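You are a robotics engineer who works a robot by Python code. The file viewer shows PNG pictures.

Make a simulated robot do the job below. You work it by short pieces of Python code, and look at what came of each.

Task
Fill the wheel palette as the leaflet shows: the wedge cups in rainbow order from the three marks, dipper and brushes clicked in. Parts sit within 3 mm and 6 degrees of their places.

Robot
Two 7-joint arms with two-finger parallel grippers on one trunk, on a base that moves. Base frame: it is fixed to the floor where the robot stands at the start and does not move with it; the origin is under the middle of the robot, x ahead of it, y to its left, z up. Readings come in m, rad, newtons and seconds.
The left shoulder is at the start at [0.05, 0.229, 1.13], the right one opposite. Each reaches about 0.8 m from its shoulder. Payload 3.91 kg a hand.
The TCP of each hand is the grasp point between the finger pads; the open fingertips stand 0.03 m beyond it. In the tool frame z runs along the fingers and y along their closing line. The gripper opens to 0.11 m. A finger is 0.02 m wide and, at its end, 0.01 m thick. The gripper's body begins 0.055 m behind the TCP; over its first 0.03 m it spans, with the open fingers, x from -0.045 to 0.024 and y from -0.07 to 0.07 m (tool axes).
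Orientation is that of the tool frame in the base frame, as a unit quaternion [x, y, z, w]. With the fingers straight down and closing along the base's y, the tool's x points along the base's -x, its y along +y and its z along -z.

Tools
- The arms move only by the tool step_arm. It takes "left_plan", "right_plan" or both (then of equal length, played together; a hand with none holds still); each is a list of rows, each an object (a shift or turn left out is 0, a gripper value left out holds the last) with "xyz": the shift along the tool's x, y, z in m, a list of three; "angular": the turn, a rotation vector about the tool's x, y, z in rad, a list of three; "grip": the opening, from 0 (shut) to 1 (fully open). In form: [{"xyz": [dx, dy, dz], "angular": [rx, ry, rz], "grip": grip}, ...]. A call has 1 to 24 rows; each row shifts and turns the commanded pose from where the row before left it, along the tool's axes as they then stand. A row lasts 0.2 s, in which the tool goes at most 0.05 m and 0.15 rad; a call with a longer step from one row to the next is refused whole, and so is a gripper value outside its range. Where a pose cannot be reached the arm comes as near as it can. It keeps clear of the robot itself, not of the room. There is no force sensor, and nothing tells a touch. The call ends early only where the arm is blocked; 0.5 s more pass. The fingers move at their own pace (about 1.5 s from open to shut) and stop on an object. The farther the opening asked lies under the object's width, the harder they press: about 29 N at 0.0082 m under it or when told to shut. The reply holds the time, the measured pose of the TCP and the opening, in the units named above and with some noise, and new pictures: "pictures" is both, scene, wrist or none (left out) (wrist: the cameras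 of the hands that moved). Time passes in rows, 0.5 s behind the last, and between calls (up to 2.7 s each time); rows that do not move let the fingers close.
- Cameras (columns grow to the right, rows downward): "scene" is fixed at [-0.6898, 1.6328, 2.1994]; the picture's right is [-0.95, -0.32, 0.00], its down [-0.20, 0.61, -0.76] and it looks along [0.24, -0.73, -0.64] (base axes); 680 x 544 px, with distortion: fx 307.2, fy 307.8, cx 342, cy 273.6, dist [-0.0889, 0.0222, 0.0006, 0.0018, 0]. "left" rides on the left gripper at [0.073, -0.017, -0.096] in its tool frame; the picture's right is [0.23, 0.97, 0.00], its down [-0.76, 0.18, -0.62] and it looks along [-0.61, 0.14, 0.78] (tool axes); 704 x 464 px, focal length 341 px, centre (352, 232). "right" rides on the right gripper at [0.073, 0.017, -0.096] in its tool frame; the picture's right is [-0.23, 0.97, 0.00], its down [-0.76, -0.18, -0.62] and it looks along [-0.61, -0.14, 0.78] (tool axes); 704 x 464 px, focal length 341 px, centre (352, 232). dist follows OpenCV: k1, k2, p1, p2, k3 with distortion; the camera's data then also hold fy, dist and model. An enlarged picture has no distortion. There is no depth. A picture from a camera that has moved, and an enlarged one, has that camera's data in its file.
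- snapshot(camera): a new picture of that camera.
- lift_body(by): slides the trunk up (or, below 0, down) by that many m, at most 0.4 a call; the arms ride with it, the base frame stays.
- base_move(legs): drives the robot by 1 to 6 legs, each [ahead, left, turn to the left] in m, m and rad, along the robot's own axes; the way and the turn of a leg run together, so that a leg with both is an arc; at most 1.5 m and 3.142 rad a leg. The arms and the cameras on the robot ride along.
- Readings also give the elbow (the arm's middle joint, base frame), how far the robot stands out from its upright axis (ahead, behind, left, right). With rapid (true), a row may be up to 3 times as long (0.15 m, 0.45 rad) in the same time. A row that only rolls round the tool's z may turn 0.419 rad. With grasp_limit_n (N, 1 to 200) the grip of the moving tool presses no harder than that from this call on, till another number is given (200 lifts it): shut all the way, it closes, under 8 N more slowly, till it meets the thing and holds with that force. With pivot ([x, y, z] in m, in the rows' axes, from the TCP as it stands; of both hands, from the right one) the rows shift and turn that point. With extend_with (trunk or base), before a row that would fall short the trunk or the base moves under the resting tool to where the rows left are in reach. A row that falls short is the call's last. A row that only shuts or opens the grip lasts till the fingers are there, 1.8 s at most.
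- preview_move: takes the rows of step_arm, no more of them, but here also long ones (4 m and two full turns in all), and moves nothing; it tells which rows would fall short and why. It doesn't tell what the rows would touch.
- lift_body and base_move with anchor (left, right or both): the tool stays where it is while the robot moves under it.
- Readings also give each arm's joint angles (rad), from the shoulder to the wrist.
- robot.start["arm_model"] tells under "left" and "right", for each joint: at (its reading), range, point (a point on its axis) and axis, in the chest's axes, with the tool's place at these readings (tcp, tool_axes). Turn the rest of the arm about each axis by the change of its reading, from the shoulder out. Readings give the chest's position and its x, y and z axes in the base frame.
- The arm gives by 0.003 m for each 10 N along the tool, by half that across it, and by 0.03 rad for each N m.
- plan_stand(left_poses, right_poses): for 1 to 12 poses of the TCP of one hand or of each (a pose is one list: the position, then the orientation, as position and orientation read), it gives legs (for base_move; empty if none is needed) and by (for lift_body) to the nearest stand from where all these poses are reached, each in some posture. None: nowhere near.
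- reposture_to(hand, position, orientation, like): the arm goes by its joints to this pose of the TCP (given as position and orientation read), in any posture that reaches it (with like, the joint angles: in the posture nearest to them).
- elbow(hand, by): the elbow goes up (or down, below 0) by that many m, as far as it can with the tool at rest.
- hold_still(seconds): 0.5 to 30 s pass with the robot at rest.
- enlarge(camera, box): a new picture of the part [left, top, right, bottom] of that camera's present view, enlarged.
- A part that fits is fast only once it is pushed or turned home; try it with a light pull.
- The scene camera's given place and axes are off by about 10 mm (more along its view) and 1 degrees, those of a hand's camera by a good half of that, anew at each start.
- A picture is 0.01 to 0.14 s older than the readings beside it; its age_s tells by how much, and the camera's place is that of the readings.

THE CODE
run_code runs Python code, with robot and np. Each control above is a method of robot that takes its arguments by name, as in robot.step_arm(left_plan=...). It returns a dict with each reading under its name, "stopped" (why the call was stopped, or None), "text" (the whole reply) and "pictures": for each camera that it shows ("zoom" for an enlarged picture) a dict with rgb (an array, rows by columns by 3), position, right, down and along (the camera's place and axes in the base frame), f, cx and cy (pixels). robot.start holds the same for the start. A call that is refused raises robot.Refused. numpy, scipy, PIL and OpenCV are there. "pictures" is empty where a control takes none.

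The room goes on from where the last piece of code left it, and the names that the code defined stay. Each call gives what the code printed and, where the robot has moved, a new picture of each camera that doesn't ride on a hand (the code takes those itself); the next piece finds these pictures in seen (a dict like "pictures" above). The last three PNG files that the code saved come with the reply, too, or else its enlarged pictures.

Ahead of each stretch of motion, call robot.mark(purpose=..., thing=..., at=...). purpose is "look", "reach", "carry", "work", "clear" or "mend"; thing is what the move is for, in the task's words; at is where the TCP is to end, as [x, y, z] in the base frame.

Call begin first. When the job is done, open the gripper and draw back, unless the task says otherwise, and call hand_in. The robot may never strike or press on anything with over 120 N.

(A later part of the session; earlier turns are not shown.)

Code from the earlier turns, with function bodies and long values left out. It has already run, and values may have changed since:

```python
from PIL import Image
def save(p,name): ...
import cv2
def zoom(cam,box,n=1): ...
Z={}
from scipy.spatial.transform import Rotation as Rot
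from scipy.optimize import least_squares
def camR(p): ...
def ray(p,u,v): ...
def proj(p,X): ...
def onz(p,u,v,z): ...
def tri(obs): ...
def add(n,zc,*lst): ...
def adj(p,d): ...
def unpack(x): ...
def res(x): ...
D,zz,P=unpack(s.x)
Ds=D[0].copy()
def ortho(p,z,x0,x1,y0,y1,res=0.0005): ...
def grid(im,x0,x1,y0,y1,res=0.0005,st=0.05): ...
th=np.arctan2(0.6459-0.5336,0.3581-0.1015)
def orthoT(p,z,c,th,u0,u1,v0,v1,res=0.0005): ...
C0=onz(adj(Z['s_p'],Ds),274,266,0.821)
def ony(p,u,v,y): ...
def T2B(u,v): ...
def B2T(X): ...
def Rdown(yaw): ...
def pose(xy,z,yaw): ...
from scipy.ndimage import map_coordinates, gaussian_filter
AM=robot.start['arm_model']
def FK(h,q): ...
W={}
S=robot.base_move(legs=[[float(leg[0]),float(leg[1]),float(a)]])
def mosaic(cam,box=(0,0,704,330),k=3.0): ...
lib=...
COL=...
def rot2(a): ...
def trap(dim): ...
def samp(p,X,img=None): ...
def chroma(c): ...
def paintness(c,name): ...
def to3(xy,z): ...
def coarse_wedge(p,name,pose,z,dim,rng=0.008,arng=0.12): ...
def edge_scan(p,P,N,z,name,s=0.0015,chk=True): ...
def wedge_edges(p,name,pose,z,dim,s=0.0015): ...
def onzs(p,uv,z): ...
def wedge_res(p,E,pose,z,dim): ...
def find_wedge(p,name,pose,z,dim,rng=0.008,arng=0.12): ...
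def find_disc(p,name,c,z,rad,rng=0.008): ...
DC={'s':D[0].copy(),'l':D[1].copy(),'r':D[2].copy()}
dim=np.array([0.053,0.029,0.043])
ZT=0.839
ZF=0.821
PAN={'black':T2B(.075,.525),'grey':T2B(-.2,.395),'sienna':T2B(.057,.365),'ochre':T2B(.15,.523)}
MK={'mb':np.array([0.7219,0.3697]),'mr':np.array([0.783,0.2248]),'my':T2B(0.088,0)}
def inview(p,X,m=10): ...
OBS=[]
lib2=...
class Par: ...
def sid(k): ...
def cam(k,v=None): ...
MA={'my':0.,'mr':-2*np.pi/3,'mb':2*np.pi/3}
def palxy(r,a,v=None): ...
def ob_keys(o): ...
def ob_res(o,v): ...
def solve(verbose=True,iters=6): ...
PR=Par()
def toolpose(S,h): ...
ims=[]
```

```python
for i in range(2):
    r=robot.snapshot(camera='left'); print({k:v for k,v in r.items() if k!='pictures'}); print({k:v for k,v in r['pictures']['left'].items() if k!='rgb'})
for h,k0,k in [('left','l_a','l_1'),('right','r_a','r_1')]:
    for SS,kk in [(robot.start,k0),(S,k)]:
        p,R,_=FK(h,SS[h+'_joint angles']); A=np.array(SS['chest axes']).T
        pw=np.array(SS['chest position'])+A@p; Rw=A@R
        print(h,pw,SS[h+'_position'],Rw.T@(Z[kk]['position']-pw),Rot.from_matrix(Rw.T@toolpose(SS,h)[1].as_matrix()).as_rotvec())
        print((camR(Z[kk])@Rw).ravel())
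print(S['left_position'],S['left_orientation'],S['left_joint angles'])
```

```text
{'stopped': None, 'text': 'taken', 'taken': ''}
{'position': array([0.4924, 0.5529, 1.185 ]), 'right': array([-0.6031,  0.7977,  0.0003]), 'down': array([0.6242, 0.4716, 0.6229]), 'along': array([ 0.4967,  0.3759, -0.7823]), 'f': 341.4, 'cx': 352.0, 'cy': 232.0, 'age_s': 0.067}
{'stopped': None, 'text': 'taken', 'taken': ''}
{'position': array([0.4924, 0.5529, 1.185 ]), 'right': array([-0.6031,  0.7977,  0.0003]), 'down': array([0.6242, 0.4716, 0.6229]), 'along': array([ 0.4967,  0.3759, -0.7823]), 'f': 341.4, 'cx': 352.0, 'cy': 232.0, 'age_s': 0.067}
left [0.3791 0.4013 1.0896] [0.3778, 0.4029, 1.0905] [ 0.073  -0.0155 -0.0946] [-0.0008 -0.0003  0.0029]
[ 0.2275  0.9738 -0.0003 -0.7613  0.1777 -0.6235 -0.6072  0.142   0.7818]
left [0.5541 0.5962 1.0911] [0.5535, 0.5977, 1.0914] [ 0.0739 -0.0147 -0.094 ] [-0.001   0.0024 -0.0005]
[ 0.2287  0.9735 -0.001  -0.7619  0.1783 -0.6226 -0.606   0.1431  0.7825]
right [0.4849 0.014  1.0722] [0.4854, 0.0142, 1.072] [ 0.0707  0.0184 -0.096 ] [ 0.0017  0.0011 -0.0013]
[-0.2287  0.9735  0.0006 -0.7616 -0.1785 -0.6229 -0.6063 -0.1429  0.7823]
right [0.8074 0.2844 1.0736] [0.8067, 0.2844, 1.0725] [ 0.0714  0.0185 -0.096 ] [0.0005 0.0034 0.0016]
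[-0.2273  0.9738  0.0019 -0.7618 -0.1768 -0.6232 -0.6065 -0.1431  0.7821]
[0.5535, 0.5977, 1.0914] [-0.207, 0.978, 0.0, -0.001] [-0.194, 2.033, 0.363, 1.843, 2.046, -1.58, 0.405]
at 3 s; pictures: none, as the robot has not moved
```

```python
def orthon(R):
    U,_,Vt=np.linalg.svd(np.array(R,float)); return U@Vt
MR={'l':orthon([[.228,.9737,0],[-.7613,.1783,-.6234],[-.607,.1421,.7819]]),'r':orthon([[-.228,.9737,0],[-.7613,-.1783,-.6234],[-.607,-.1421,.7819]])}
MT={'l':np.array([0.073,-0.0166,-0.0937]),'r':np.array([0.0712,0.018,-0.0965])}
def toolcam(p,c,v=None):
    v=PR.v if v is None else v
    q=dict(p); q['position']=MT[c]; q['right'],q['down'],q['along']=MR[c]; return adj(q,v['D'+c])
_ok,_or=ob_keys,ob_res
def ob_keys(o):
    if o[1]=='fin': return ['D'+o[0][0],'F'+o[0][0],'fin']
    return _ok(o)
def ob_res(o,v):
    if o[1]=='fin':
        k,_,_,E=o; c=k[0]; X=np.c_[E[:,0]*v['fin'][0],E[:,1]*(v['fin'][1]+E[:,4]/2),np.full(len(E),0.03)]+v['F'+c]
        return ((proj(toolcam(Z[k],c,v),X)-E[:,2:4])/3).ravel()
    return _or(o,v)
PR.add('fin',[.01,0],[.0004,.0006]); PR.add('Fl',np.zeros(3),.001); PR.add('Fr',np.zeros(3),.001)
OBS+=[('l_f1','fin','f',np.array([[1,-1,374,93,.11],[-1,-1,374,372,.11]])),('l_f2','fin','f',np.array([[1,1,362,103,.11],[-1,1,234,326,.11]])),
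      ('r_f1','fin','f',np.array([[1,-1,330,97,.11],[-1,-1,441,314,.11]])),('r_f2','fin','f',np.array([[1,1,291,92,.11],[-1,1,287,351,.11]]))]
solve(); print(PR['fin'],PR['Fl'],PR['Fr'])
for o in OBS[-4:]: print(ob_res(o,PR.v)*3)
for k in PR.v:
    if k.startswith('n_'): print(k,PR[k])
```

```text
rms 0.75 bad []
Dl [-0.0018 -0.0025 -0.0011  0.0011 -0.0041  0.0061] +- [0.0007 0.0008 0.0014 0.0012 0.0012 0.0011]
Dr [-0.0043 -0.0018 -0.0085 -0.0039 -0.0029  0.0038] +- [0.0009 0.0009 0.0015 0.0019 0.0015 0.0012]
pal [0.79   0.3146 0.409 ] +- [0.0012 0.0008 0.0013]
ZT [0.838] +- [0.0016]
ZP [0.8387] +- [0.0016]
ZF [0.8228] +- [0.0016]
dim [0.054  0.0305 0.0437] +- [0.0001 0.0001 0.0001]
rp [0.0163] +- [0.]
rm [0.0908 0.0088] +- [0.0002 0.    ]
[ 0.0096 -0.    ] [-0.0002 -0.0009  0.0002] [-0.      0.0007  0.0001]
[-0.2269 -0.3794  0.5646 -0.929 ]
[-0.3264  0.9232  0.5607  0.5628]
[-0.0777  0.4473 -0.0054 -0.8232]
[-0.236  -1.8244 -0.1026  2.4921]
n_l_0.3061_0.3858_1.1842 [ 0.0002 -0.0002 -0.0001  0.0006 -0.0008  0.0002]
n_r_0.4141_0.0322_1.1681 [-0.      0.     -0.0001  0.0005 -0.      0.0001]
n_l_0.4924_0.5529_1.1850 [-0.0005  0.0001  0.0001 -0.0006  0.0009  0.0003]
n_r_0.7345_0.2723_1.1695 [ 0.0001 -0.0001 -0.     -0.0006 -0.0002  0.0001]
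at 3 s; pictures: none, as the robot has not moved
```

```python
PR.add('ring',[.066,.114,.829])
OBS.append(('r_1','ring','ring',np.array([[0,-135,979,33],[0,-105,950,163],[0,-75,981,284],[0,-45,1054,357],[0,-15,1151,388],[0,15,1252,369],[0,45,1340,299],[0,75,1392,186],[0,105,1390,52],[1,-105,780,155],[1,-75,848,349],[1,-45,978,473],[1,-15,1137,518],[1,15,1301,487],[1,45,1452,380],[1,75,1556,193]],float)))
OBS.append(('l_1','ring','ring',np.array([[0,135,52,122],[0,105,146,239],[0,75,175,344],[0,45,146,417],[0,15,68,439],[1,135,148,18],[1,105,308,237],[1,75,340,411],[1,45,277,523],[1,15,150,558]],float)))
solve()
def palview(p,z,b,res=0.0002,st=0.01,gam=1.0):
    im=orthoT(p,z,PR['pal'][:2],PR['pal'][2],*b,res=res); im=np.clip(255*(im/255.)**gam,0,255).astype(np.uint8)
    u0,u1,v0,v1=b
    for u in np.arange(np.ceil(u0/st-1e-9)*st,u1,st):
        r=int(round((u1-u)/res)); cv2.putText(im,'%d'%round(u*1e3),(2,r+4),0,.4,(255,0,255))
        for v in np.arange(np.ceil(v0/st-1e-9)*st,v1,st): cv2.drawMarker(im,(int(round((v1-v)/res)),r),(255,0,255),0,3,1)
    for v in np.arange(np.ceil(v0/st-1e-9)*st,v1,st): cv2.putText(im,'%d'%round(v*1e3),(int(round((v1-v)/res))-12,12),0,.4,(255,0,255))
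    return im
Image.fromarray(palview(cam('r_1'),PR['ring'][2],(-0.07,0.16,-0.15,0.15),res=0.00025)).save('a.png')
Z['r_ring']=zoom('right',[430,20,540,130],2); save(Z['r_ring'],'b.png')
Z['l_ring']=zoom('left',[20,60,130,170],2); save(Z['l_ring'],'c.png')
```

```text
rms 0.76 bad []
Dl [-0.0018 -0.0025 -0.0011  0.0012 -0.0041  0.0062] +- [0.0007 0.0008 0.0014 0.0012 0.0012 0.0011]
Dr [-0.0043 -0.0019 -0.0085 -0.0033 -0.003   0.0037] +- [0.0009 0.0009 0.0015 0.0019 0.0015 0.0012]
pal [0.7901 0.3147 0.409 ] +- [0.0012 0.0008 0.0013]
ZT [0.838] +- [0.0016]
ZP [0.8387] +- [0.0016]
ZF [0.8228] +- [0.0016]
dim [0.054  0.0306 0.0437] +- [0.0001 0.0001 0.0001]
rp [0.0163] +- [0.]
rm [0.0908 0.0088] +- [0.0002 0.    ]
ring [0.0662 0.1162 0.828 ] +- [0.0003 0.0004 0.0016]
at 3 s; pictures: a.png, b.png, c.png
```

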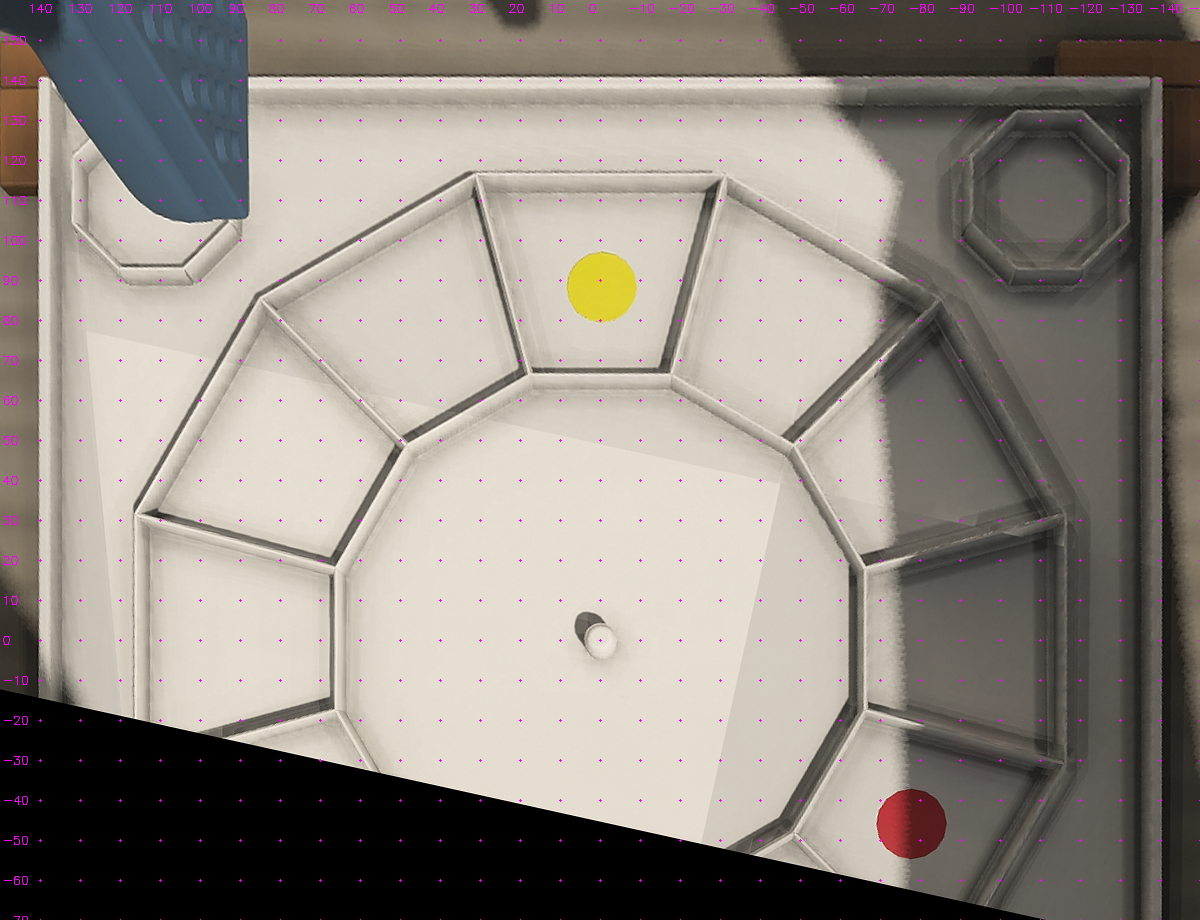

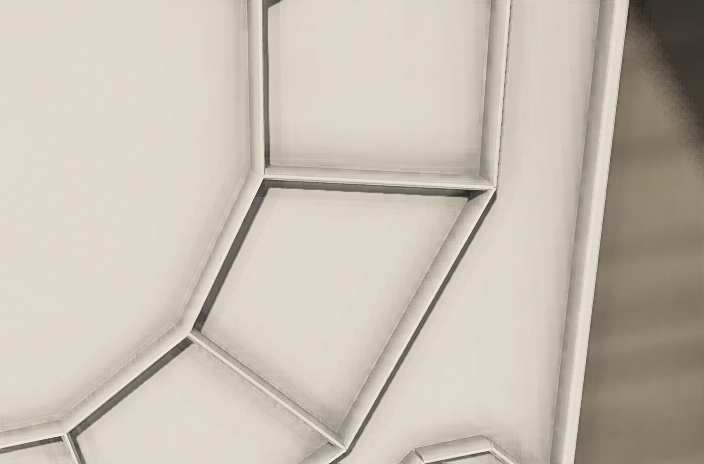

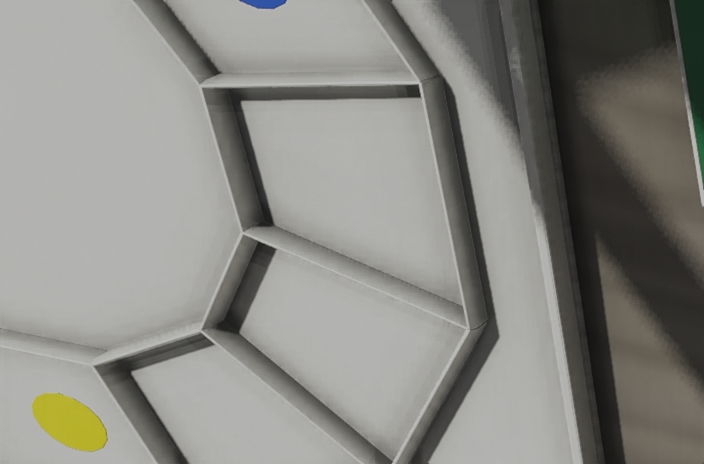

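```python
def crop(p,X,half=150,k=2,gam=0.75):
    u,v=proj(p,X)[0]; M=np.float32([[k,0,-k*(u-half)],[0,k,-k*(v-half)]])
    q=dict(p); im=cv2.warpAffine(np.ascontiguousarray(p['rgb']),M,(int(2*half*k),int(2*half*k)),flags=cv2.INTER_CUBIC); q['rgb']=np.clip(255*(im/255.)**gam,0,255).astype(np.uint8)
    q['f']=p['f']*k; q['cx']=k*(p['cx']-u+half); q['cy']=k*(p['cy']-v+half); return q
def line3(p,A,col=(255,0,255),closed=True):
    uv=proj(p,np.array(A)); cv2.polylines(p['rgb'],[np.round(uv*16).astype(np.int32)],closed,col,1,cv2.LINE_AA,4)
def dots3(p,A,col=(255,0,255)):
    for u,v in proj(p,np.array(A)): cv2.circle(p['rgb'],(int(round(u*16)),int(round(v*16))),24,col,-1,cv2.LINE_AA,4)
ODIM=PR['dim']+[0.0027,0.0015,0.002]
ims=[]
for k,n in [('r_1','blue'),('r_1','bv'),('l_1','rv'),('l_1','green'),('l_b','ro'),('l_a','teal')]:
    q=crop(cam(k),np.r_[PR[n][:2],0.83],half=140 if k[-1]=='1' else 80,k=2 if k[-1]=='1' else 3.5)
    c=PR[n][:2]+trap(ODIM)@rot2(PR[n][2]).T
    dots3(q,to3(c,PR['ZT'][0]),(0,255,0))
    for h,col in [(0.016,(255,0,0)),(0.018,(255,255,0)),(0.02,(0,255,255)),(0.022,(255,0,255))]: dots3(q,to3(c,PR['ZT'][0]-h),col)
    ims.append(q['rgb'])
Image.fromarray(np.vstack([np.hstack(ims[:3]),np.hstack(ims[3:])])).save('a.png')
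```

```text
at 3 s; pictures: a.png
```

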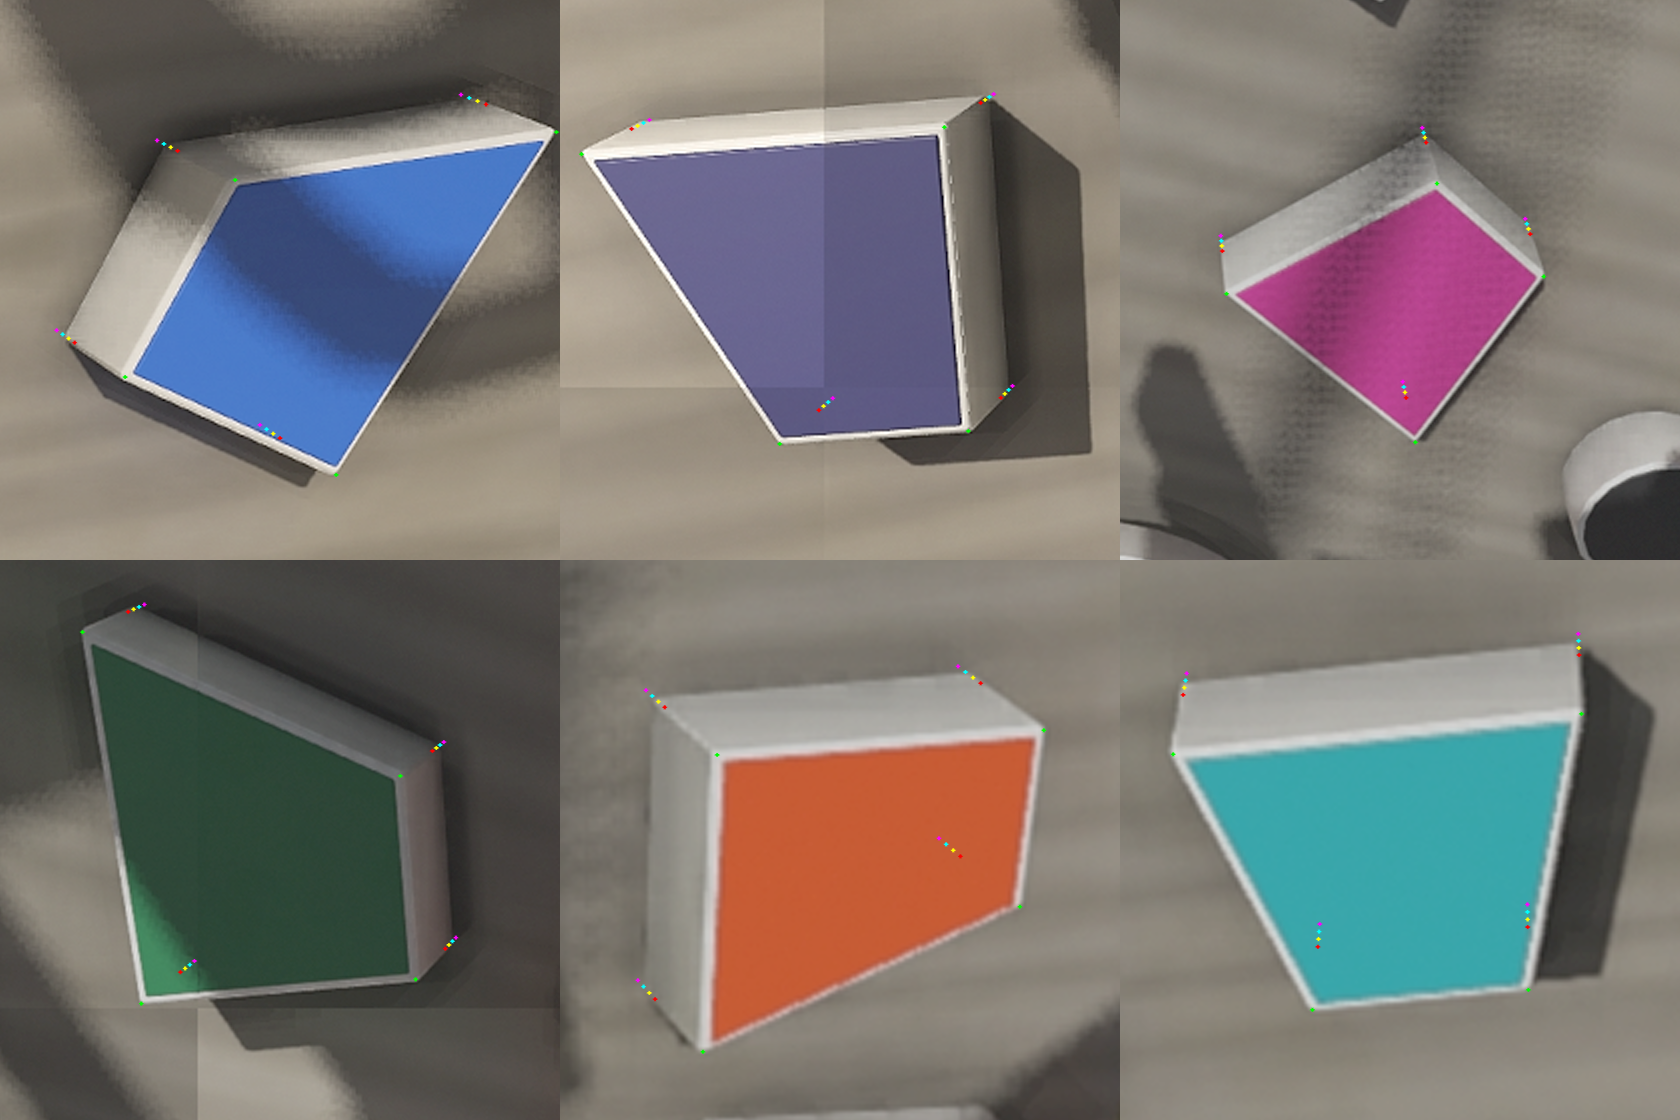

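```python
lib3=r'''
def P2B(u,v): return PR['pal'][:2]+rot2(PR['pal'][2])@np.array([u,v])
def B2P(X): return rot2(PR['pal'][2]).T@(np.array(X[:2])-PR['pal'][:2])
def TH(): return PR['pal'][2]
def profile(n,a=2.5,b=2.5):
    k=np.arange(n)+0.5; w=np.minimum(1,np.minimum((k+0.3)/a,(n-k+0.3)/b)); return w
def timed(P,Y,vmax=0.046,wmax=0.146,nmin=2,n=None,a=2.5,b=2.5):
    ds=np.sqrt(np.maximum(np.sum(np.diff(P,axis=0)**2,1)/vmax**2,np.diff(Y)**2/wmax**2))+1e-9; s=np.r_[0,np.cumsum(ds)]
    if n is None:
        n=nmin
        while profile(n,a,b).sum()<s[-1]: n+=1
    w=np.cumsum(profile(n,a,b)); t=w/w[-1]*s[-1]
    return [(np.array([np.interp(x,s,P[:,i]) for i in range(3)]),float(np.interp(x,s,Y))) for x in t]
def curve(p0,y0,p1,y1,lift=0.0,zc=None,drop=0.0,via=None):
    p0=np.array(p0,float);p1=np.array(p1,float); a=p0+[0,0,lift]; d=p1+[0,0,drop]
    s=np.linspace(0,1,200)[:,None]
    if zc is None: C=a+(d-a)*s; f=s[:,0]
    else:
        b=np.r_[a[:2],max(a[2],zc)]; c=np.r_[d[:2],max(d[2],zc)]
        C=(1-s)**3*a+3*(1-s)**2*s*b+3*(1-s)*s**2*c+s**3*d; f=(3*s**2-2*s**3)[:,0]
    if via is not None: C=C+np.array(via)[None,:]*(4*f*(1-f))[:,None]
    P=[C];Y=[y0+(y1-y0)*f]
    if lift: P.insert(0,np.linspace(p0,a,12)[:-1]);Y.insert(0,np.full(11,y0))
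    if drop: P.append(np.linspace(d,p1,12)[1:]);Y.append(np.full(11,y1))
    return np.vstack(P),np.concatenate(Y)
def torows(h,seq,grips=None):
    p,R=CMD[h]['p'].copy(),CMD[h]['R']; rows=[]
    for i,(q,y) in enumerate(seq):
        R2=Rdown(y)*TILT[h]; r={'xyz':[float(x) for x in R.inv().apply(q-p)],'angular':[float(x) for x in (R.inv()*R2).as_rotvec()]}
        if np.linalg.norm(r['xyz'])<1e-9: del r['xyz']
        if np.linalg.norm(r['angular'])<1e-9: del r['angular']
        if grips and i in grips: r['grip']=float(min(1,grips[i]/0.11))
        if not r: r={'xyz':[0.,0.,0.]}
        rows.append(r); p,R=q,R2
    return rows
LOG=[]
def report(S,h):
    t,R=toolpose(S,h); e=(R*CMD[h]['R'].inv()).as_rotvec()
    print(h,'pal-frame',B2P(t),'z %.4f'%t[2],'psi %.1f'%np.degrees(CMD[h]['y']-TH()),'err mm',((t-CMD[h]['p'])*1e3).round(1),'rot',e.round(3),'w',S[h+'_grip_width'],'q',S[h+'_joint angles'],'elb',S[h+'_elbow'],'chest z',S['chest position'][2])
def play(plans,**kw):
    global S
    args={h+'_plan':torows(h,*pl) for h,pl in plans.items()}
    S=robot.step_arm(**args,**kw)
    for h,pl in plans.items():
        q,y=pl[0][-1]; CMD[h]={'p':q.copy(),'y':y,'R':Rdown(y)*TILT[h]}; report(S,h); LOG.append((h,dict(CMD[h]),{k:v for k,v in S.items() if k!='pictures'}))
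    if S['stopped']: print('STOPPED',S['stopped']); print(S['text']); raise RuntimeError('stopped')
    return S
def preview(plans):
    r=robot.preview_move(**{h+'_plan':torows(h,*pl) for h,pl in plans.items()}); print(r['text']); return r
def seqto(h,p1,y1,lift=0.,zc=None,drop=0.,via=None,**kw):
    return timed(*curve(CMD[h]['p'],CMD[h]['y'],p1,y1,lift,zc,drop,via),**kw)
'''
exec(lib3)
TILT={'left':Rot.identity(),'right':Rot.identity()}
CMD={}
for h in ['left','right']:
    p,R,_=FK(h,S[h+'_joint angles']); A=np.array(S['chest axes']).T; y=np.arctan2(A[1,0],A[0,0])
    CMD[h]={'p':np.array(S[h+'_position']),'y':y,'R':Rdown(y)}
print(CMD)
dp=onz(adj(Z['s_dip'],Ds),318,277,0.8185); print('dipper',dp,B2P(dp))
# whole-sequence reach preview with long rows
PSI={'blue':-19,'red':39,'yellow':-91,'ro':10,'orange':-21,'yo':-87,'bv':81,'violet':68,'rv':60,'teal':-94,'green':-175}
PK={'yellow':0,'yo':-30,'orange':-60,'ro':-90,'red':-120,'rv':-150,'violet':-180,'bv':150,'blue':120,'teal':90,'green':60,'yg':30}
def wrap(a): return (a+np.pi)%(2*np.pi)-np.pi
def pickyaw(n,phi=None):
    phi=PR[n][2] if phi is None else phi; y0=TH()+np.radians(PSI[n]); d=wrap(2*(phi+np.pi/2-y0))/2; return y0+d
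def placeyaw(n): return pickyaw(n)+wrap(TH()+np.radians(PK[n])-PR[n][2])
for grp in [['blue','red','yellow'],['ro','orange','yo'],['orange','yo','bv','violet'],['rv','teal','green']]:
    seq=[]
    for n in grp:
        seq+=[(np.r_[PR[n][:2],0.9],pickyaw(n)),(np.r_[PR[n][:2],0.857],pickyaw(n)),(np.r_[palxy(.091,np.radians(PK[n])),0.9],placeyaw(n)),(np.r_[palxy(.091,np.radians(PK[n])),0.861],placeyaw(n))]
        print(n,np.degrees(pickyaw(n)-TH()).round(),np.degrees(placeyaw(n)-TH()).round())
    try: preview({'left':(seq,)})
    except robot.Refused as e: print('refused',e)
```

```text
{'left': {'p': array([0.5535, 0.5977, 1.0914]), 'y': np.float64(0.4156858516233117), 'R': Rotation.from_matrix(array([[-0.9148, -0.4038,  0.    ],
                            [-0.4038,  0.9148,  0.    ],
                            [-0.    ,  0.    , -1.    ]]))}, 'right': {'p': array([0.8067, 0.2844, 1.0725]), 'y': np.float64(0.4156858516233117), 'R': Rotation.from_matrix(array([[-0.9148, -0.4038,  0.    ],
                            [-0.4038,  0.9148,  0.    ],
                            [-0.    ,  0.    , -1.    ]]))}}
dipper [ 0.8982 -0.1089  0.8185] [-0.0694 -0.4317]
blue -19.0 30.0
red 40.0 -30.0
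yellow -91.0 -90.0
left hand would fall short: row 1, 2, 3, 4, 7, 8, 9, 11, 12 (row 1: joint 1, 2 at its end (1 is at the shoulder); short by 0.033 m and 0.035 rad; the last pose is in reach with the trunk moved by -0.15 m; with extend_with the robot looks for a place from which the rows are in reach)
ro 10.0 -0.0
orange -21.0 -150.0
yo -87.0 60.0
left hand would fall short: row 3, 4, 5, 7, 8, 9, 10, 11, 12 (row 3: the arm would meet the other arm; short by 0.146 m and 0.052 rad; the last pose is in reach with the trunk moved by 0.05 m; with extend_with the robot looks for a place from which the rows are in reach)
orange -21.0 -150.0
yo -87.0 60.0
bv 81.0 60.0
violet 69.0 -90.0
left hand would fall short: row 3, 4, 5, 6, 7, 8, 9, 10, 11, 12, 13, 15, 16 (row 3: joint 1, 2 at its end (1 is at the shoulder); short by 0.229 m and 0.838 rad; another posture of the arm reaches the last pose; with extend_with the robot looks for a place from which the rows are in reach)
rv 62.0 -60.0
teal -93.0 -180.0
green -176.0 -30.0
left hand would fall short: row 3, 4, 5, 7, 8, 9, 11, 12 (row 3: joint 1, 2 at its end (1 is at the shoulder); short by 0.164 m and 0.681 rad; another posture of the arm reaches the last pose; with extend_with the robot looks for a place from which the rows are in reach)
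at 3 s; pictures: scene
```

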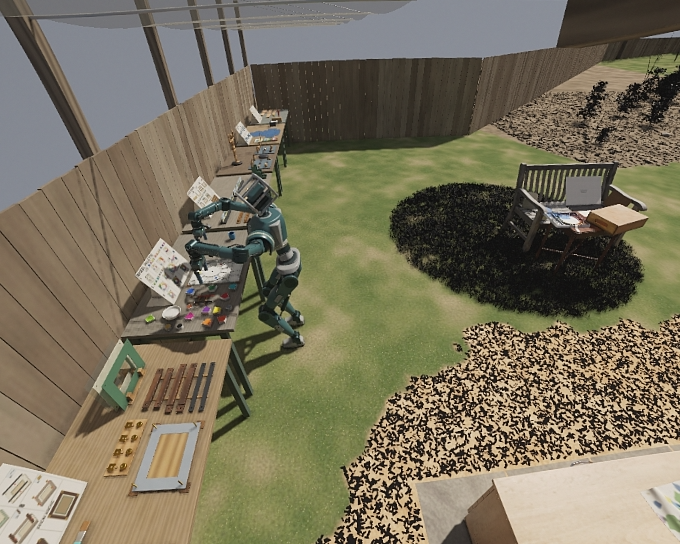

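```python
lib4=r'''
def _rm(a,t):
    c,s=np.cos(t),np.sin(t); K=np.array([[0,-a[2],a[1]],[a[2],0,-a[0]],[-a[1],a[0],0]]); return np.eye(3)+s*K+(1-c)*K@K
AX={h:np.array(AM[h]['axis'])/np.linalg.norm(AM[h]['axis'],axis=1)[:,None] for h in AM}; PT={h:np.array(AM[h]['point']) for h in AM}; RG={h:np.array(AM[h]['range']) for h in AM}
def FKJ(h,q):
    R=np.eye(3);t=np.zeros(3);pts=[];axs=[]
    for i in range(7):
        pts.append(R@PT[h][i]+t);axs.append(R@AX[h][i]); Ri=_rm(AX[h][i],q[i]-AM[h]['at'][i]); t=t+R@(PT[h][i]-Ri@PT[h][i]); R=R@Ri
    p=R@AM[h]['tcp']+t; pts=np.array(pts);axs=np.array(axs)
    return p,R@np.array(AM[h]['tool_axes']).T,pts,np.r_[np.cross(axs,p-pts).T,axs.T]
def chest(S_=None):
    S_=S if S_ is None else S_; return np.array(S_['chest position']),orthon(np.array(S_['chest axes']).T)
def IK(h,pw,Rw,q0,ch=None,iters=80,ns=0.0,lim=True):
    c,A=chest() if ch is None else ch; p=A.T@(np.array(pw)-c); R=A.T@Rw.as_matrix(); q=np.array(q0,float); mid=RG[h].mean(1); hw=(RG[h][:,1]-RG[h][:,0])/2
    for i in range(iters):
        pp,RR,pts,J=FKJ(h,q); e=np.r_[p-pp,Rot.from_matrix(R@RR.T).as_rotvec()*0.3]; J[3:]*=0.3
        Jp=J.T@np.linalg.inv(J@J.T+1e-4*np.eye(6)); dq=Jp@e
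        if ns and i<iters-8: x=(q-mid)/hw; dq+=(np.eye(7)-Jp@J)@(-ns*x**5/hw)
        q+=dq*min(1,0.3/(np.abs(dq).max()+1e-12))
        if lim: q=np.clip(q,RG[h][:,0],RG[h][:,1])
        if not ns and np.linalg.norm(e)<1e-5: break
    return q,np.linalg.norm(e),pts
def margin(h,q): return np.minimum(q-RG[h][:,0],RG[h][:,1]-q)
'''
exec(lib4)
rng=np.random.default_rng(0); sols=[]
for i in range(60):
    q,e,pts=IK('left',np.r_[PR['blue'][:2],0.9],Rdown(pickyaw('blue')),rng.uniform(RG['left'][:,0],RG['left'][:,1]),ns=1.0,iters=120)
    if e<1e-3 and not any(np.abs(q-s).max()<0.3 for s in sols): sols.append(q); print(q.round(2),margin('left',q).min().round(2),pts[3])
```

```text
[ 1.56  0.64 -1.69  1.18 -1.53  1.45 -2.94] 0.06 [ 0.3106  0.398  -0.0056]
[ 1.52  0.64 -1.61  1.18  1.56 -1.49  0.2 ] 0.52 [ 0.3098  0.3986 -0.015 ]
[ 1.86 -0.39  2.29  1.18  1.05  1.16  2.23] 0.01 [0.3342 0.1255 0.071 ]
at 3 s; pictures: none, as the robot has not moved
```

```python
def sim(h,q,poses,ch=None,show=True):
    p0=None
    for name,p,y in poses:
        if p0 is not None:
            for f in np.linspace(0,1,8)[1:-1]: q,e,pts=IK(h,p0+(p-p0)*f,Rdown(y0+(y-y0)*f),q,ch,ns=0.5,iters=14)
        q,e,pts=IK(h,p,Rdown(y),q,ch,ns=0.5,iters=30); p0,y0=p,y; m=margin(h,q)
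        if show: print('%-10s'%name,q.round(2),'e %.4f'%e,'margin %.2f j%d'%(m.min(),m.argmin()+1),'elbow',pts[3].round(2))
    return q
poses=[]
for n in ['blue','red','yellow','ro','orange','yo','bv','violet','rv','teal','green']:
    poses+=[(n,np.r_[PR[n][:2],0.86],pickyaw(n)),(' place',np.r_[palxy(.091,np.radians(PK[n])),0.87],placeyaw(n))]
sim('left',sols[1],poses)
q0=np.array(S['left_joint angles']); c,A=chest()
for tg in [(-0.02,0.27,1.03),(0.0,0.25,1.0),(0.094,0.215,0.92)]:
    q1,e,_=IK('left',np.r_[P2B(*tg[:2]),tg[2]],Rdown(TH()-0.25),sols[1],ns=0.5); print(tg,q1.round(2))
    for f in np.linspace(0,1,7):
        p,R,pts,_=FKJ('left',q0+(q1-q0)*f); pw=c+A@p; print('   ',B2P(pw).round(3),pw[2].round(3),'tilt',np.degrees(np.arccos(-R[2,2])).round(),'elbow',B2P(c+A@pts[3]).round(2),(c+A@pts[3])[2].round(2))
```

```text
blue       [ 1.43  0.63 -1.59  1.15  1.51 -1.43  0.19] e 0.0000 margin 0.58 j6 elbow [ 0.31  0.39 -0.04]
 place     [ 1.48  0.64 -1.69  1.82  1.46 -1.43  1.72] e 0.0000 margin 0.58 j6 elbow [ 0.31  0.4  -0.03]
red        [ 1.2   1.46 -1.48  2.22  1.37 -1.37  1.46] e 0.0000 margin 0.29 j4 elbow [ 0.1   0.54 -0.02]
 place     [ 1.5   0.16 -1.71  1.52  1.51 -1.42  0.85] e 0.0000 margin 0.56 j2 elbow [ 0.36  0.26 -0.03]
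yellow     [ 1.21  1.58 -1.47  1.88  1.49 -1.32 -1.28] e 0.0000 margin 0.63 j4 elbow [ 0.07  0.54 -0.  ]
 place     [ 1.45  0.15 -1.59  0.98  1.49 -1.47 -0.74] e 0.0000 margin 0.54 j6 elbow [ 0.36  0.26 -0.04]
ro         [ 1.08  1.75 -1.42  1.78  1.59 -1.23  0.21] e 0.0000 margin 0.73 j4 elbow [0.02 0.54 0.02]
 place     [ 1.46  0.07 -1.65  1.28  1.5  -1.45  1.21] e 0.0000 margin 0.47 j2 elbow [ 0.36  0.23 -0.03]
orange     [ 1.22  1.48 -1.45  1.46  1.56 -1.35 -0.39] e 0.0000 margin 0.66 j6 elbow [ 0.1   0.54 -0.01]
 place     [ 1.46  0.02 -1.63  1.06  1.5  -1.46 -1.58] e 0.0000 margin 0.43 j2 elbow [ 0.36  0.22 -0.04]
yo         [ 1.4  -0.31 -1.68  1.33  1.43 -1.48  0.13] e 0.0000 margin 0.09 j2 elbow [ 0.33  0.12 -0.05]
 place     [ 1.45  0.05 -1.6   0.94  1.49 -1.47  1.94] e 0.0000 margin 0.45 j2 elbow [ 0.36  0.22 -0.04]
bv         [ 1.38 -0.32 -1.58  0.85  1.4  -1.49  2.59] e 0.0000 margin 0.08 j2 elbow [ 0.33  0.11 -0.05]
 place     [ 1.49  0.57 -1.7   1.91  1.44 -1.43  2.4 ] e 0.0000 margin 0.58 j6 elbow [ 0.32  0.38 -0.03]
violet     [ 1.27  1.35 -1.47  1.65  1.49 -1.39  1.5 ] e 0.0000 margin 0.62 j6 elbow [ 0.13  0.53 -0.02]
 place     [ 1.51  0.43 -1.73  1.88  1.46 -1.41 -0.11] e 0.0000 margin 0.60 j6 elbow [ 0.34  0.34 -0.02]
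rv         [ 1.35  1.06 -1.49  1.08  1.53 -1.42  1.09] e 0.0000 margin 0.58 j6 elbow [ 0.22  0.49 -0.04]
 place     [ 1.51  0.28 -1.73  1.74  1.49 -1.41  0.42] e 0.0000 margin 0.60 j6 elbow [ 0.35  0.3  -0.02]
teal       [ 1.31  1.26 -1.64  2.41  1.28 -1.42 -0.46] e 0.0000 margin 0.10 j4 elbow [ 0.16  0.52 -0.03]
 place     [ 1.49  0.6  -1.68  1.63  1.49 -1.42 -2.1 ] e 0.0000 margin 0.59 j6 elbow [ 0.32  0.39 -0.02]
green      [ 1.42  0.98 -1.65  1.88  1.43 -1.41 -2.16] e 0.0000 margin 0.60 j6 elbow [ 0.24  0.47 -0.03]
 place     [ 1.47  0.48 -1.64  1.4   1.5  -1.44  0.4 ] e 0.0000 margin 0.57 j6 elbow [ 0.33  0.35 -0.03]
(-0.02, 0.27, 1.03) [ 1.92  1.04 -1.75  1.7   1.76 -1.67  0.4 ]
    [-0.105  0.352] 1.091 tilt 0.0 elbow [-0.39  0.45] 1.27
    [-0.127  0.401] 1.069 tilt 7.0 elbow [-0.43  0.47] 1.22
    [-0.128  0.408] 1.031 tilt 14.0 elbow [-0.43  0.49] 1.17
    [-0.107  0.379] 0.999 tilt 19.0 elbow [-0.41  0.49] 1.13
    [-0.075  0.332] 0.988 tilt 20.0 elbow [-0.36  0.48] 1.11
    [-0.044  0.289] 0.999 tilt 13.0 elbow [-0.3   0.46] 1.13
    [-0.02  0.27] 1.03 tilt 0.0 elbow [-0.27  0.44] 1.19
(0.0, 0.25, 1.0) [ 1.82  0.96 -1.73  1.65  1.72 -1.61  0.43]
    [-0.105  0.352] 1.091 tilt 0.0 elbow [-0.39  0.45] 1.27
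    [-0.124  0.403] 1.063 tilt 7.0 elbow [-0.43  0.47] 1.22
    [-0.122  0.408] 1.019 tilt 15.0 elbow [-0.43  0.49] 1.16
    [-0.097  0.375] 0.981 tilt 20.0 elbow [-0.4   0.49] 1.12
    [-0.062  0.323] 0.965 tilt 20.0 elbow [-0.34  0.47] 1.1
    [-0.029  0.274] 0.972 tilt 14.0 elbow [-0.29  0.45] 1.12
    [-0.    0.25] 1.0 tilt 0.0 elbow [-0.25  0.42] 1.18
(0.094, 0.215, 0.92) [ 1.57  0.65 -1.63  1.19  1.59 -1.51  0.28]
    [-0.105  0.352] 1.091 tilt 0.0 elbow [-0.39  0.45] 1.27
    [-0.111  0.42 ] 1.049 tilt 10.0 elbow [-0.42  0.48] 1.2
    [-0.099  0.433] 0.98 tilt 19.0 elbow [-0.41  0.49] 1.13
    [-0.061  0.394] 0.917 tilt 25.0 elbow [-0.37  0.48] 1.08
    [-0.01   0.325] 0.883 tilt 25.0 elbow [-0.3   0.45] 1.05
    [0.042 0.257] 0.883 tilt 17.0 elbow [-0.23  0.4 ] 1.07
    [0.094 0.215] 0.92 tilt 0.0 elbow [-0.17  0.35] 1.13
at 3 s; pictures: none, as the robot has not moved
```

```python
y=pickyaw('blue'); tp=np.r_[P2B(0.01,0.245),1.0]
q1,e,_=IK('left',tp,Rdown(y),sols[1],ns=0.5); print(q1)
robot.mark(purpose='reach',thing='blue wedge cup',at=[float(PR['blue'][0]),float(PR['blue'][1]),0.857])
S=robot.reposture_to(hand='left',position=[float(x) for x in tp],orientation=[float(x) for x in Rdown(y).as_quat()],like=[float(x) for x in q1])
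print(S['text'])
CMD['left']={'p':tp,'y':y,'R':Rdown(y)}; report(S,'left'); report(S,'right')
```

```text
[ 1.8176  0.9278 -1.7304  1.6108  1.7199 -1.6043  0.3393]
time_s: 6.8
left_position: [0.7032, 0.5429, 0.9995]
left_orientation: [-0.042, 0.999, 0.001, 0.002]
left_grip_width: 0.1101
left_joint angles: [1.759, 0.93, -1.642, 1.613, 1.684, -1.644, 0.351]
left_elbow: [0.4076, 0.6025, 1.1641]
right_position: [0.8077, 0.2864, 1.073]
right_orientation: [-0.206, 0.979, 0.001, -0.001]
right_grip_width: 0.1101
right_joint angles: [1.817, 0.129, -1.491, 1.265, -1.37, 1.747, -1.977]
right_elbow: [0.7917, -0.0116, 1.2053]
trunk travel left (down, up): [-0.35, 0.153]
robot x, y, heading: [0.3697, 0.0743, 0.42]
stands out: [0.54, 0.295, 0.529, 0.311]
chest position: [0.3692, 0.0757, 1.1284]
chest axes: [[0.9147, 0.404, 0.0], [-0.404, 0.9147, 0.0], [0.0, 0.0, 1.0]]
left pal-frame [0.011 0.244] z 0.9995 psi -18.8 err mm [ 1.3 -0.6 -0.5] rot [ 0.002 -0.004  0.003] w 0.1101 q [1.759, 0.93, -1.642, 1.613, 1.684, -1.644, 0.351] elb [0.4076, 0.6025, 1.1641] chest z 1.1284
right pal-frame [ 0.0048 -0.0329] z 1.0730 psi 0.4 err mm [1.  2.  0.5] rot [ 0.002  0.002 -0.001] w 0.1101 q [1.817, 0.129, -1.491, 1.265, -1.37, 1.747, -1.977] elb [0.7917, -0.0116, 1.2053] chest z 1.1284
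at 7 s; pictures: scene
```

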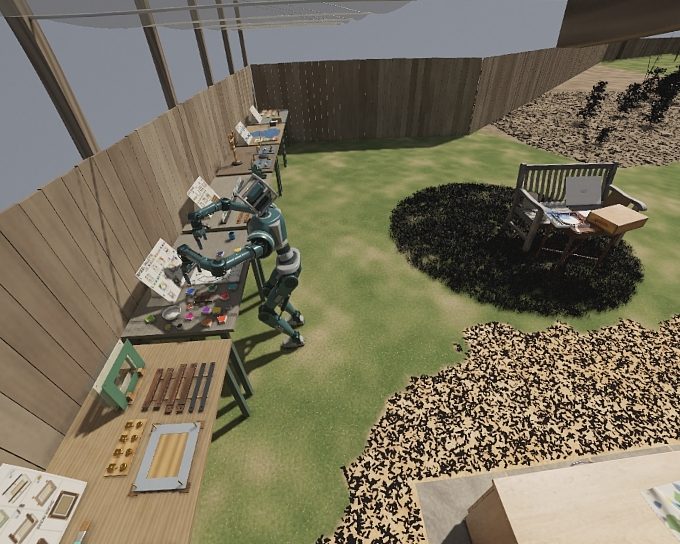

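```python
lib5=r'''
def wname(n): return n.split('@')[0]
def detect(k,skip=(),verbose=True):
    p=cam(k); msg=[]
    for n,(ty,key) in STATE.items():
        if n in skip or ty is None: continue
        if ty in 'wW':
            z=PR['ZT' if ty=='w' else 'ZW'][0]; X=np.r_[PR[key][:2],z]
            if not inview(p,X,-60) or np.linalg.norm(X-p['position'])>0.6: continue
            f=find_wedge(p,n,PR[key],z,PR['dim'],rng=0.004,arng=0.06)
            if f and len(f[1])>=4 and np.abs(f[2]).max()<0.0007:
                OBS.append((k,ty,key,f[1])); d=f[0]-PR[key]; msg.append('%s(%d) %.1f %.1f %.1fd'%(n,len(f[1]),d[0]*1e3,d[1]*1e3,np.degrees(d[2])))
        else:
            if ty=='m': z=PR['ZF'][0]; c=palxy(PR['rm'][0],MA[n]); rad=PR['rm'][1]
            else: z=PR['ZP' if ty=='p' else 'ZQ'][0]; c=PR[key]; rad=PR['rp'][0]
            X=np.r_[c,z]
            if not inview(p,X) or np.linalg.norm(X-p['position'])>0.6: continue
            f=find_disc(p,n,c,z,rad,rng=0.004)
            if f and f[3]>=36 and abs(f[1]-rad)<0.0005:
                OBS.append((k,ty,key,f[2])); d=f[0]-c; msg.append('%s(%d) %.1f %.1f'%(n,f[3],d[0]*1e3,d[1]*1e3))
    if verbose: print(k,'; '.join(msg))
def show(p,name='a.png',w=1400):
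    im=p['rgb']; s=min(1,w/im.shape[1]); Image.fromarray(cv2.resize(im,None,fx=s,fy=s,interpolation=cv2.INTER_AREA)).save(name)
def look(h,skip=(),fit=True,verbose=False,name='a.png'):
    NL[0]+=1; k='%s_%d'%(h[0],NL[0]); Z[k]=mosaic(h); Z[k]['S']={a:b for a,b in S.items() if a!='pictures'}; Z[k]['CMD']=dict(CMD[h]); show(Z[k],name)
    detect(k,skip)
    if fit: solve(verbose,iters=4)
    if sid(k) in PR.v: print('pose noise',PR[sid(k)])
    t,R=camtool(k); print('tool by camera - cmd mm',((t-CMD[h]['p'])*1e3).round(1),'rot',(R*CMD[h]['R'].inv()).as_rotvec().round(4))
    return k
def camtool(k):
    c=k[0]; p=cam(k); q=toolcam(Z[k],c); Rw=camR(p).T@camR(q); t=p['position']-Rw@q['position']
    return t+Rw@PR['F'+c],Rot.from_matrix(Rw)
'''
exec(lib5)
NL=[1]
STATE={n:('w',n) for n in W}; STATE.update({n:('p',n) for n in PAN}); STATE.update({n:('m',n) for n in MA})
PR.add('ZW',PR['ZT']+0.004); PR.add('ZQ',PR['ZP']+0.004)
k=look('left',verbose=True)
```

```text
l_2 blue(8) 0.2 0.3 -0.1d; rv(8) 0.4 0.4 -0.1d; green(6) 0.2 0.4 -0.1d; sienna(72) 0.5 0.3; ochre(72) 0.7 0.0; my(72) 0.1 0.0; mb(72) 0.0 0.3
rms 0.75 bad []
Dl [-0.0019 -0.0023 -0.0008  0.0003 -0.0043  0.0065] +- [0.0007 0.0008 0.0013 0.001  0.001  0.001 ]
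Dr [-0.0043 -0.0019 -0.0082 -0.0032 -0.003   0.0038] +- [0.0008 0.0009 0.0014 0.0018 0.0014 0.0011]
pal [0.7904 0.3147 0.4092] +- [0.0011 0.0008 0.0012]
ZT [0.8376] +- [0.0014]
ZP [0.8378] +- [0.0015]
ZF [0.8224] +- [0.0015]
dim [0.054  0.0306 0.0437] +- [0.0001 0.0001 0.0001]
rp [0.0163] +- [0.]
rm [0.0909 0.0088] +- [0.0002 0.    ]
ring [0.0662 0.1162 0.8276] +- [0.0002 0.0003 0.0015]
pose noise [-0.0003 -0.0002  0.0001 -0.0001 -0.0007  0.0005]
tool by camera - cmd mm [0.7 0.3 0.6] rot [ 0.0011 -0.0015  0.0029]
at 7 s; pictures: a.png
```

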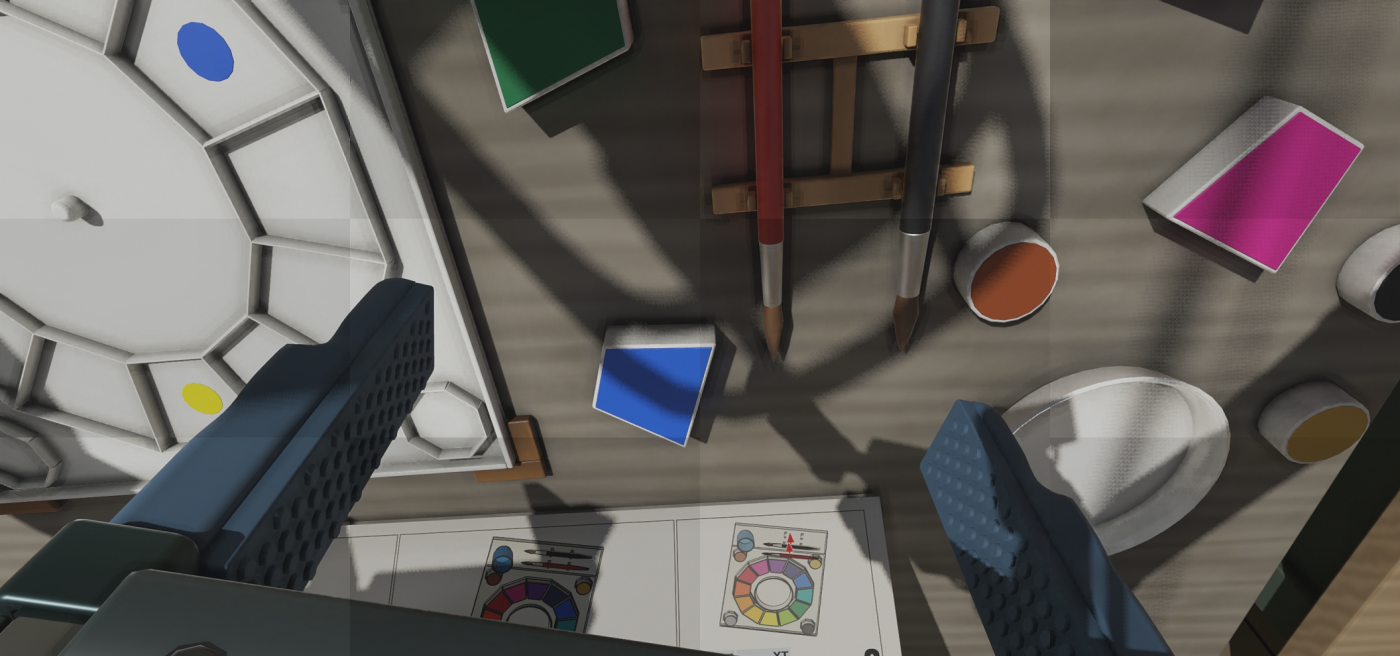

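```python
ZG=lambda: PR['ZT'][0]+0.019
n='blue'
sr=seqto('right',np.r_[P2B(-0.13,-0.41),1.05],TH(),n=11)
sl=seqto('left',np.r_[PR[n][:2],ZG()+0.03],pickyaw(n),zc=0.94,n=11)
preview({'left':(sl,),'right':(sr,)})
play({'left':(sl,{0:0.058}),'right':(sr,)})
k=look('left',verbose=True)
Z['r_dip']=mosaic('right'); show(Z['r_dip'],'b.png')
```

```text
every row is in reach
left pal-frame [0.0949 0.2146] z 0.8882 psi -18.8 err mm [ 0.7 -0.1  1.6] rot [ 0.002 -0.002  0.003] w 0.0577 q [1.538, 0.632, -1.696, 1.171, 1.6, -1.424, 0.206] elb [0.4942, 0.5655, 1.1208] chest z 1.1317
right pal-frame [-0.1289 -0.4095] z 1.0490 psi 0.0 err mm [ 0.8  0.9 -1. ] rot [0.002 0.    0.006] w 0.1101 q [1.726, 1.405, -1.361, 2.075, -1.365, 1.871, -2.435] elb [0.6929, -0.3605, 1.144] chest z 1.1317
l_3 blue(8) 0.8 -1.1 -0.1d
rms 0.74 bad []
Dl [-0.0017 -0.0023 -0.001   0.0003 -0.004   0.006 ] +- [0.0007 0.0008 0.0013 0.001  0.001  0.001 ]
Dr [-0.0046 -0.0019 -0.0084 -0.0032 -0.0024  0.0035] +- [0.0008 0.0009 0.0014 0.0018 0.0014 0.0011]
pal [0.7904 0.3143 0.4084] +- [0.001  0.0007 0.0011]
ZT [0.8375] +- [0.0014]
ZP [0.8377] +- [0.0014]
ZF [0.8223] +- [0.0014]
dim [0.0541 0.0306 0.0438] +- [0.0001 0.0001 0.0001]
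rp [0.0163] +- [0.]
rm [0.0909 0.0088] +- [0.0001 0.    ]
ring [0.0662 0.1163 0.8275] +- [0.0002 0.0003 0.0014]
pose noise [ 0.0007 -0.0002 -0.0001 -0.0002 -0.0007 -0.0001]
tool by camera - cmd mm [ 0.8 -0.8  0.8] rot [ 0.003  -0.0007  0.0032]
at 9 s; pictures: scene, a.png, b.png
```

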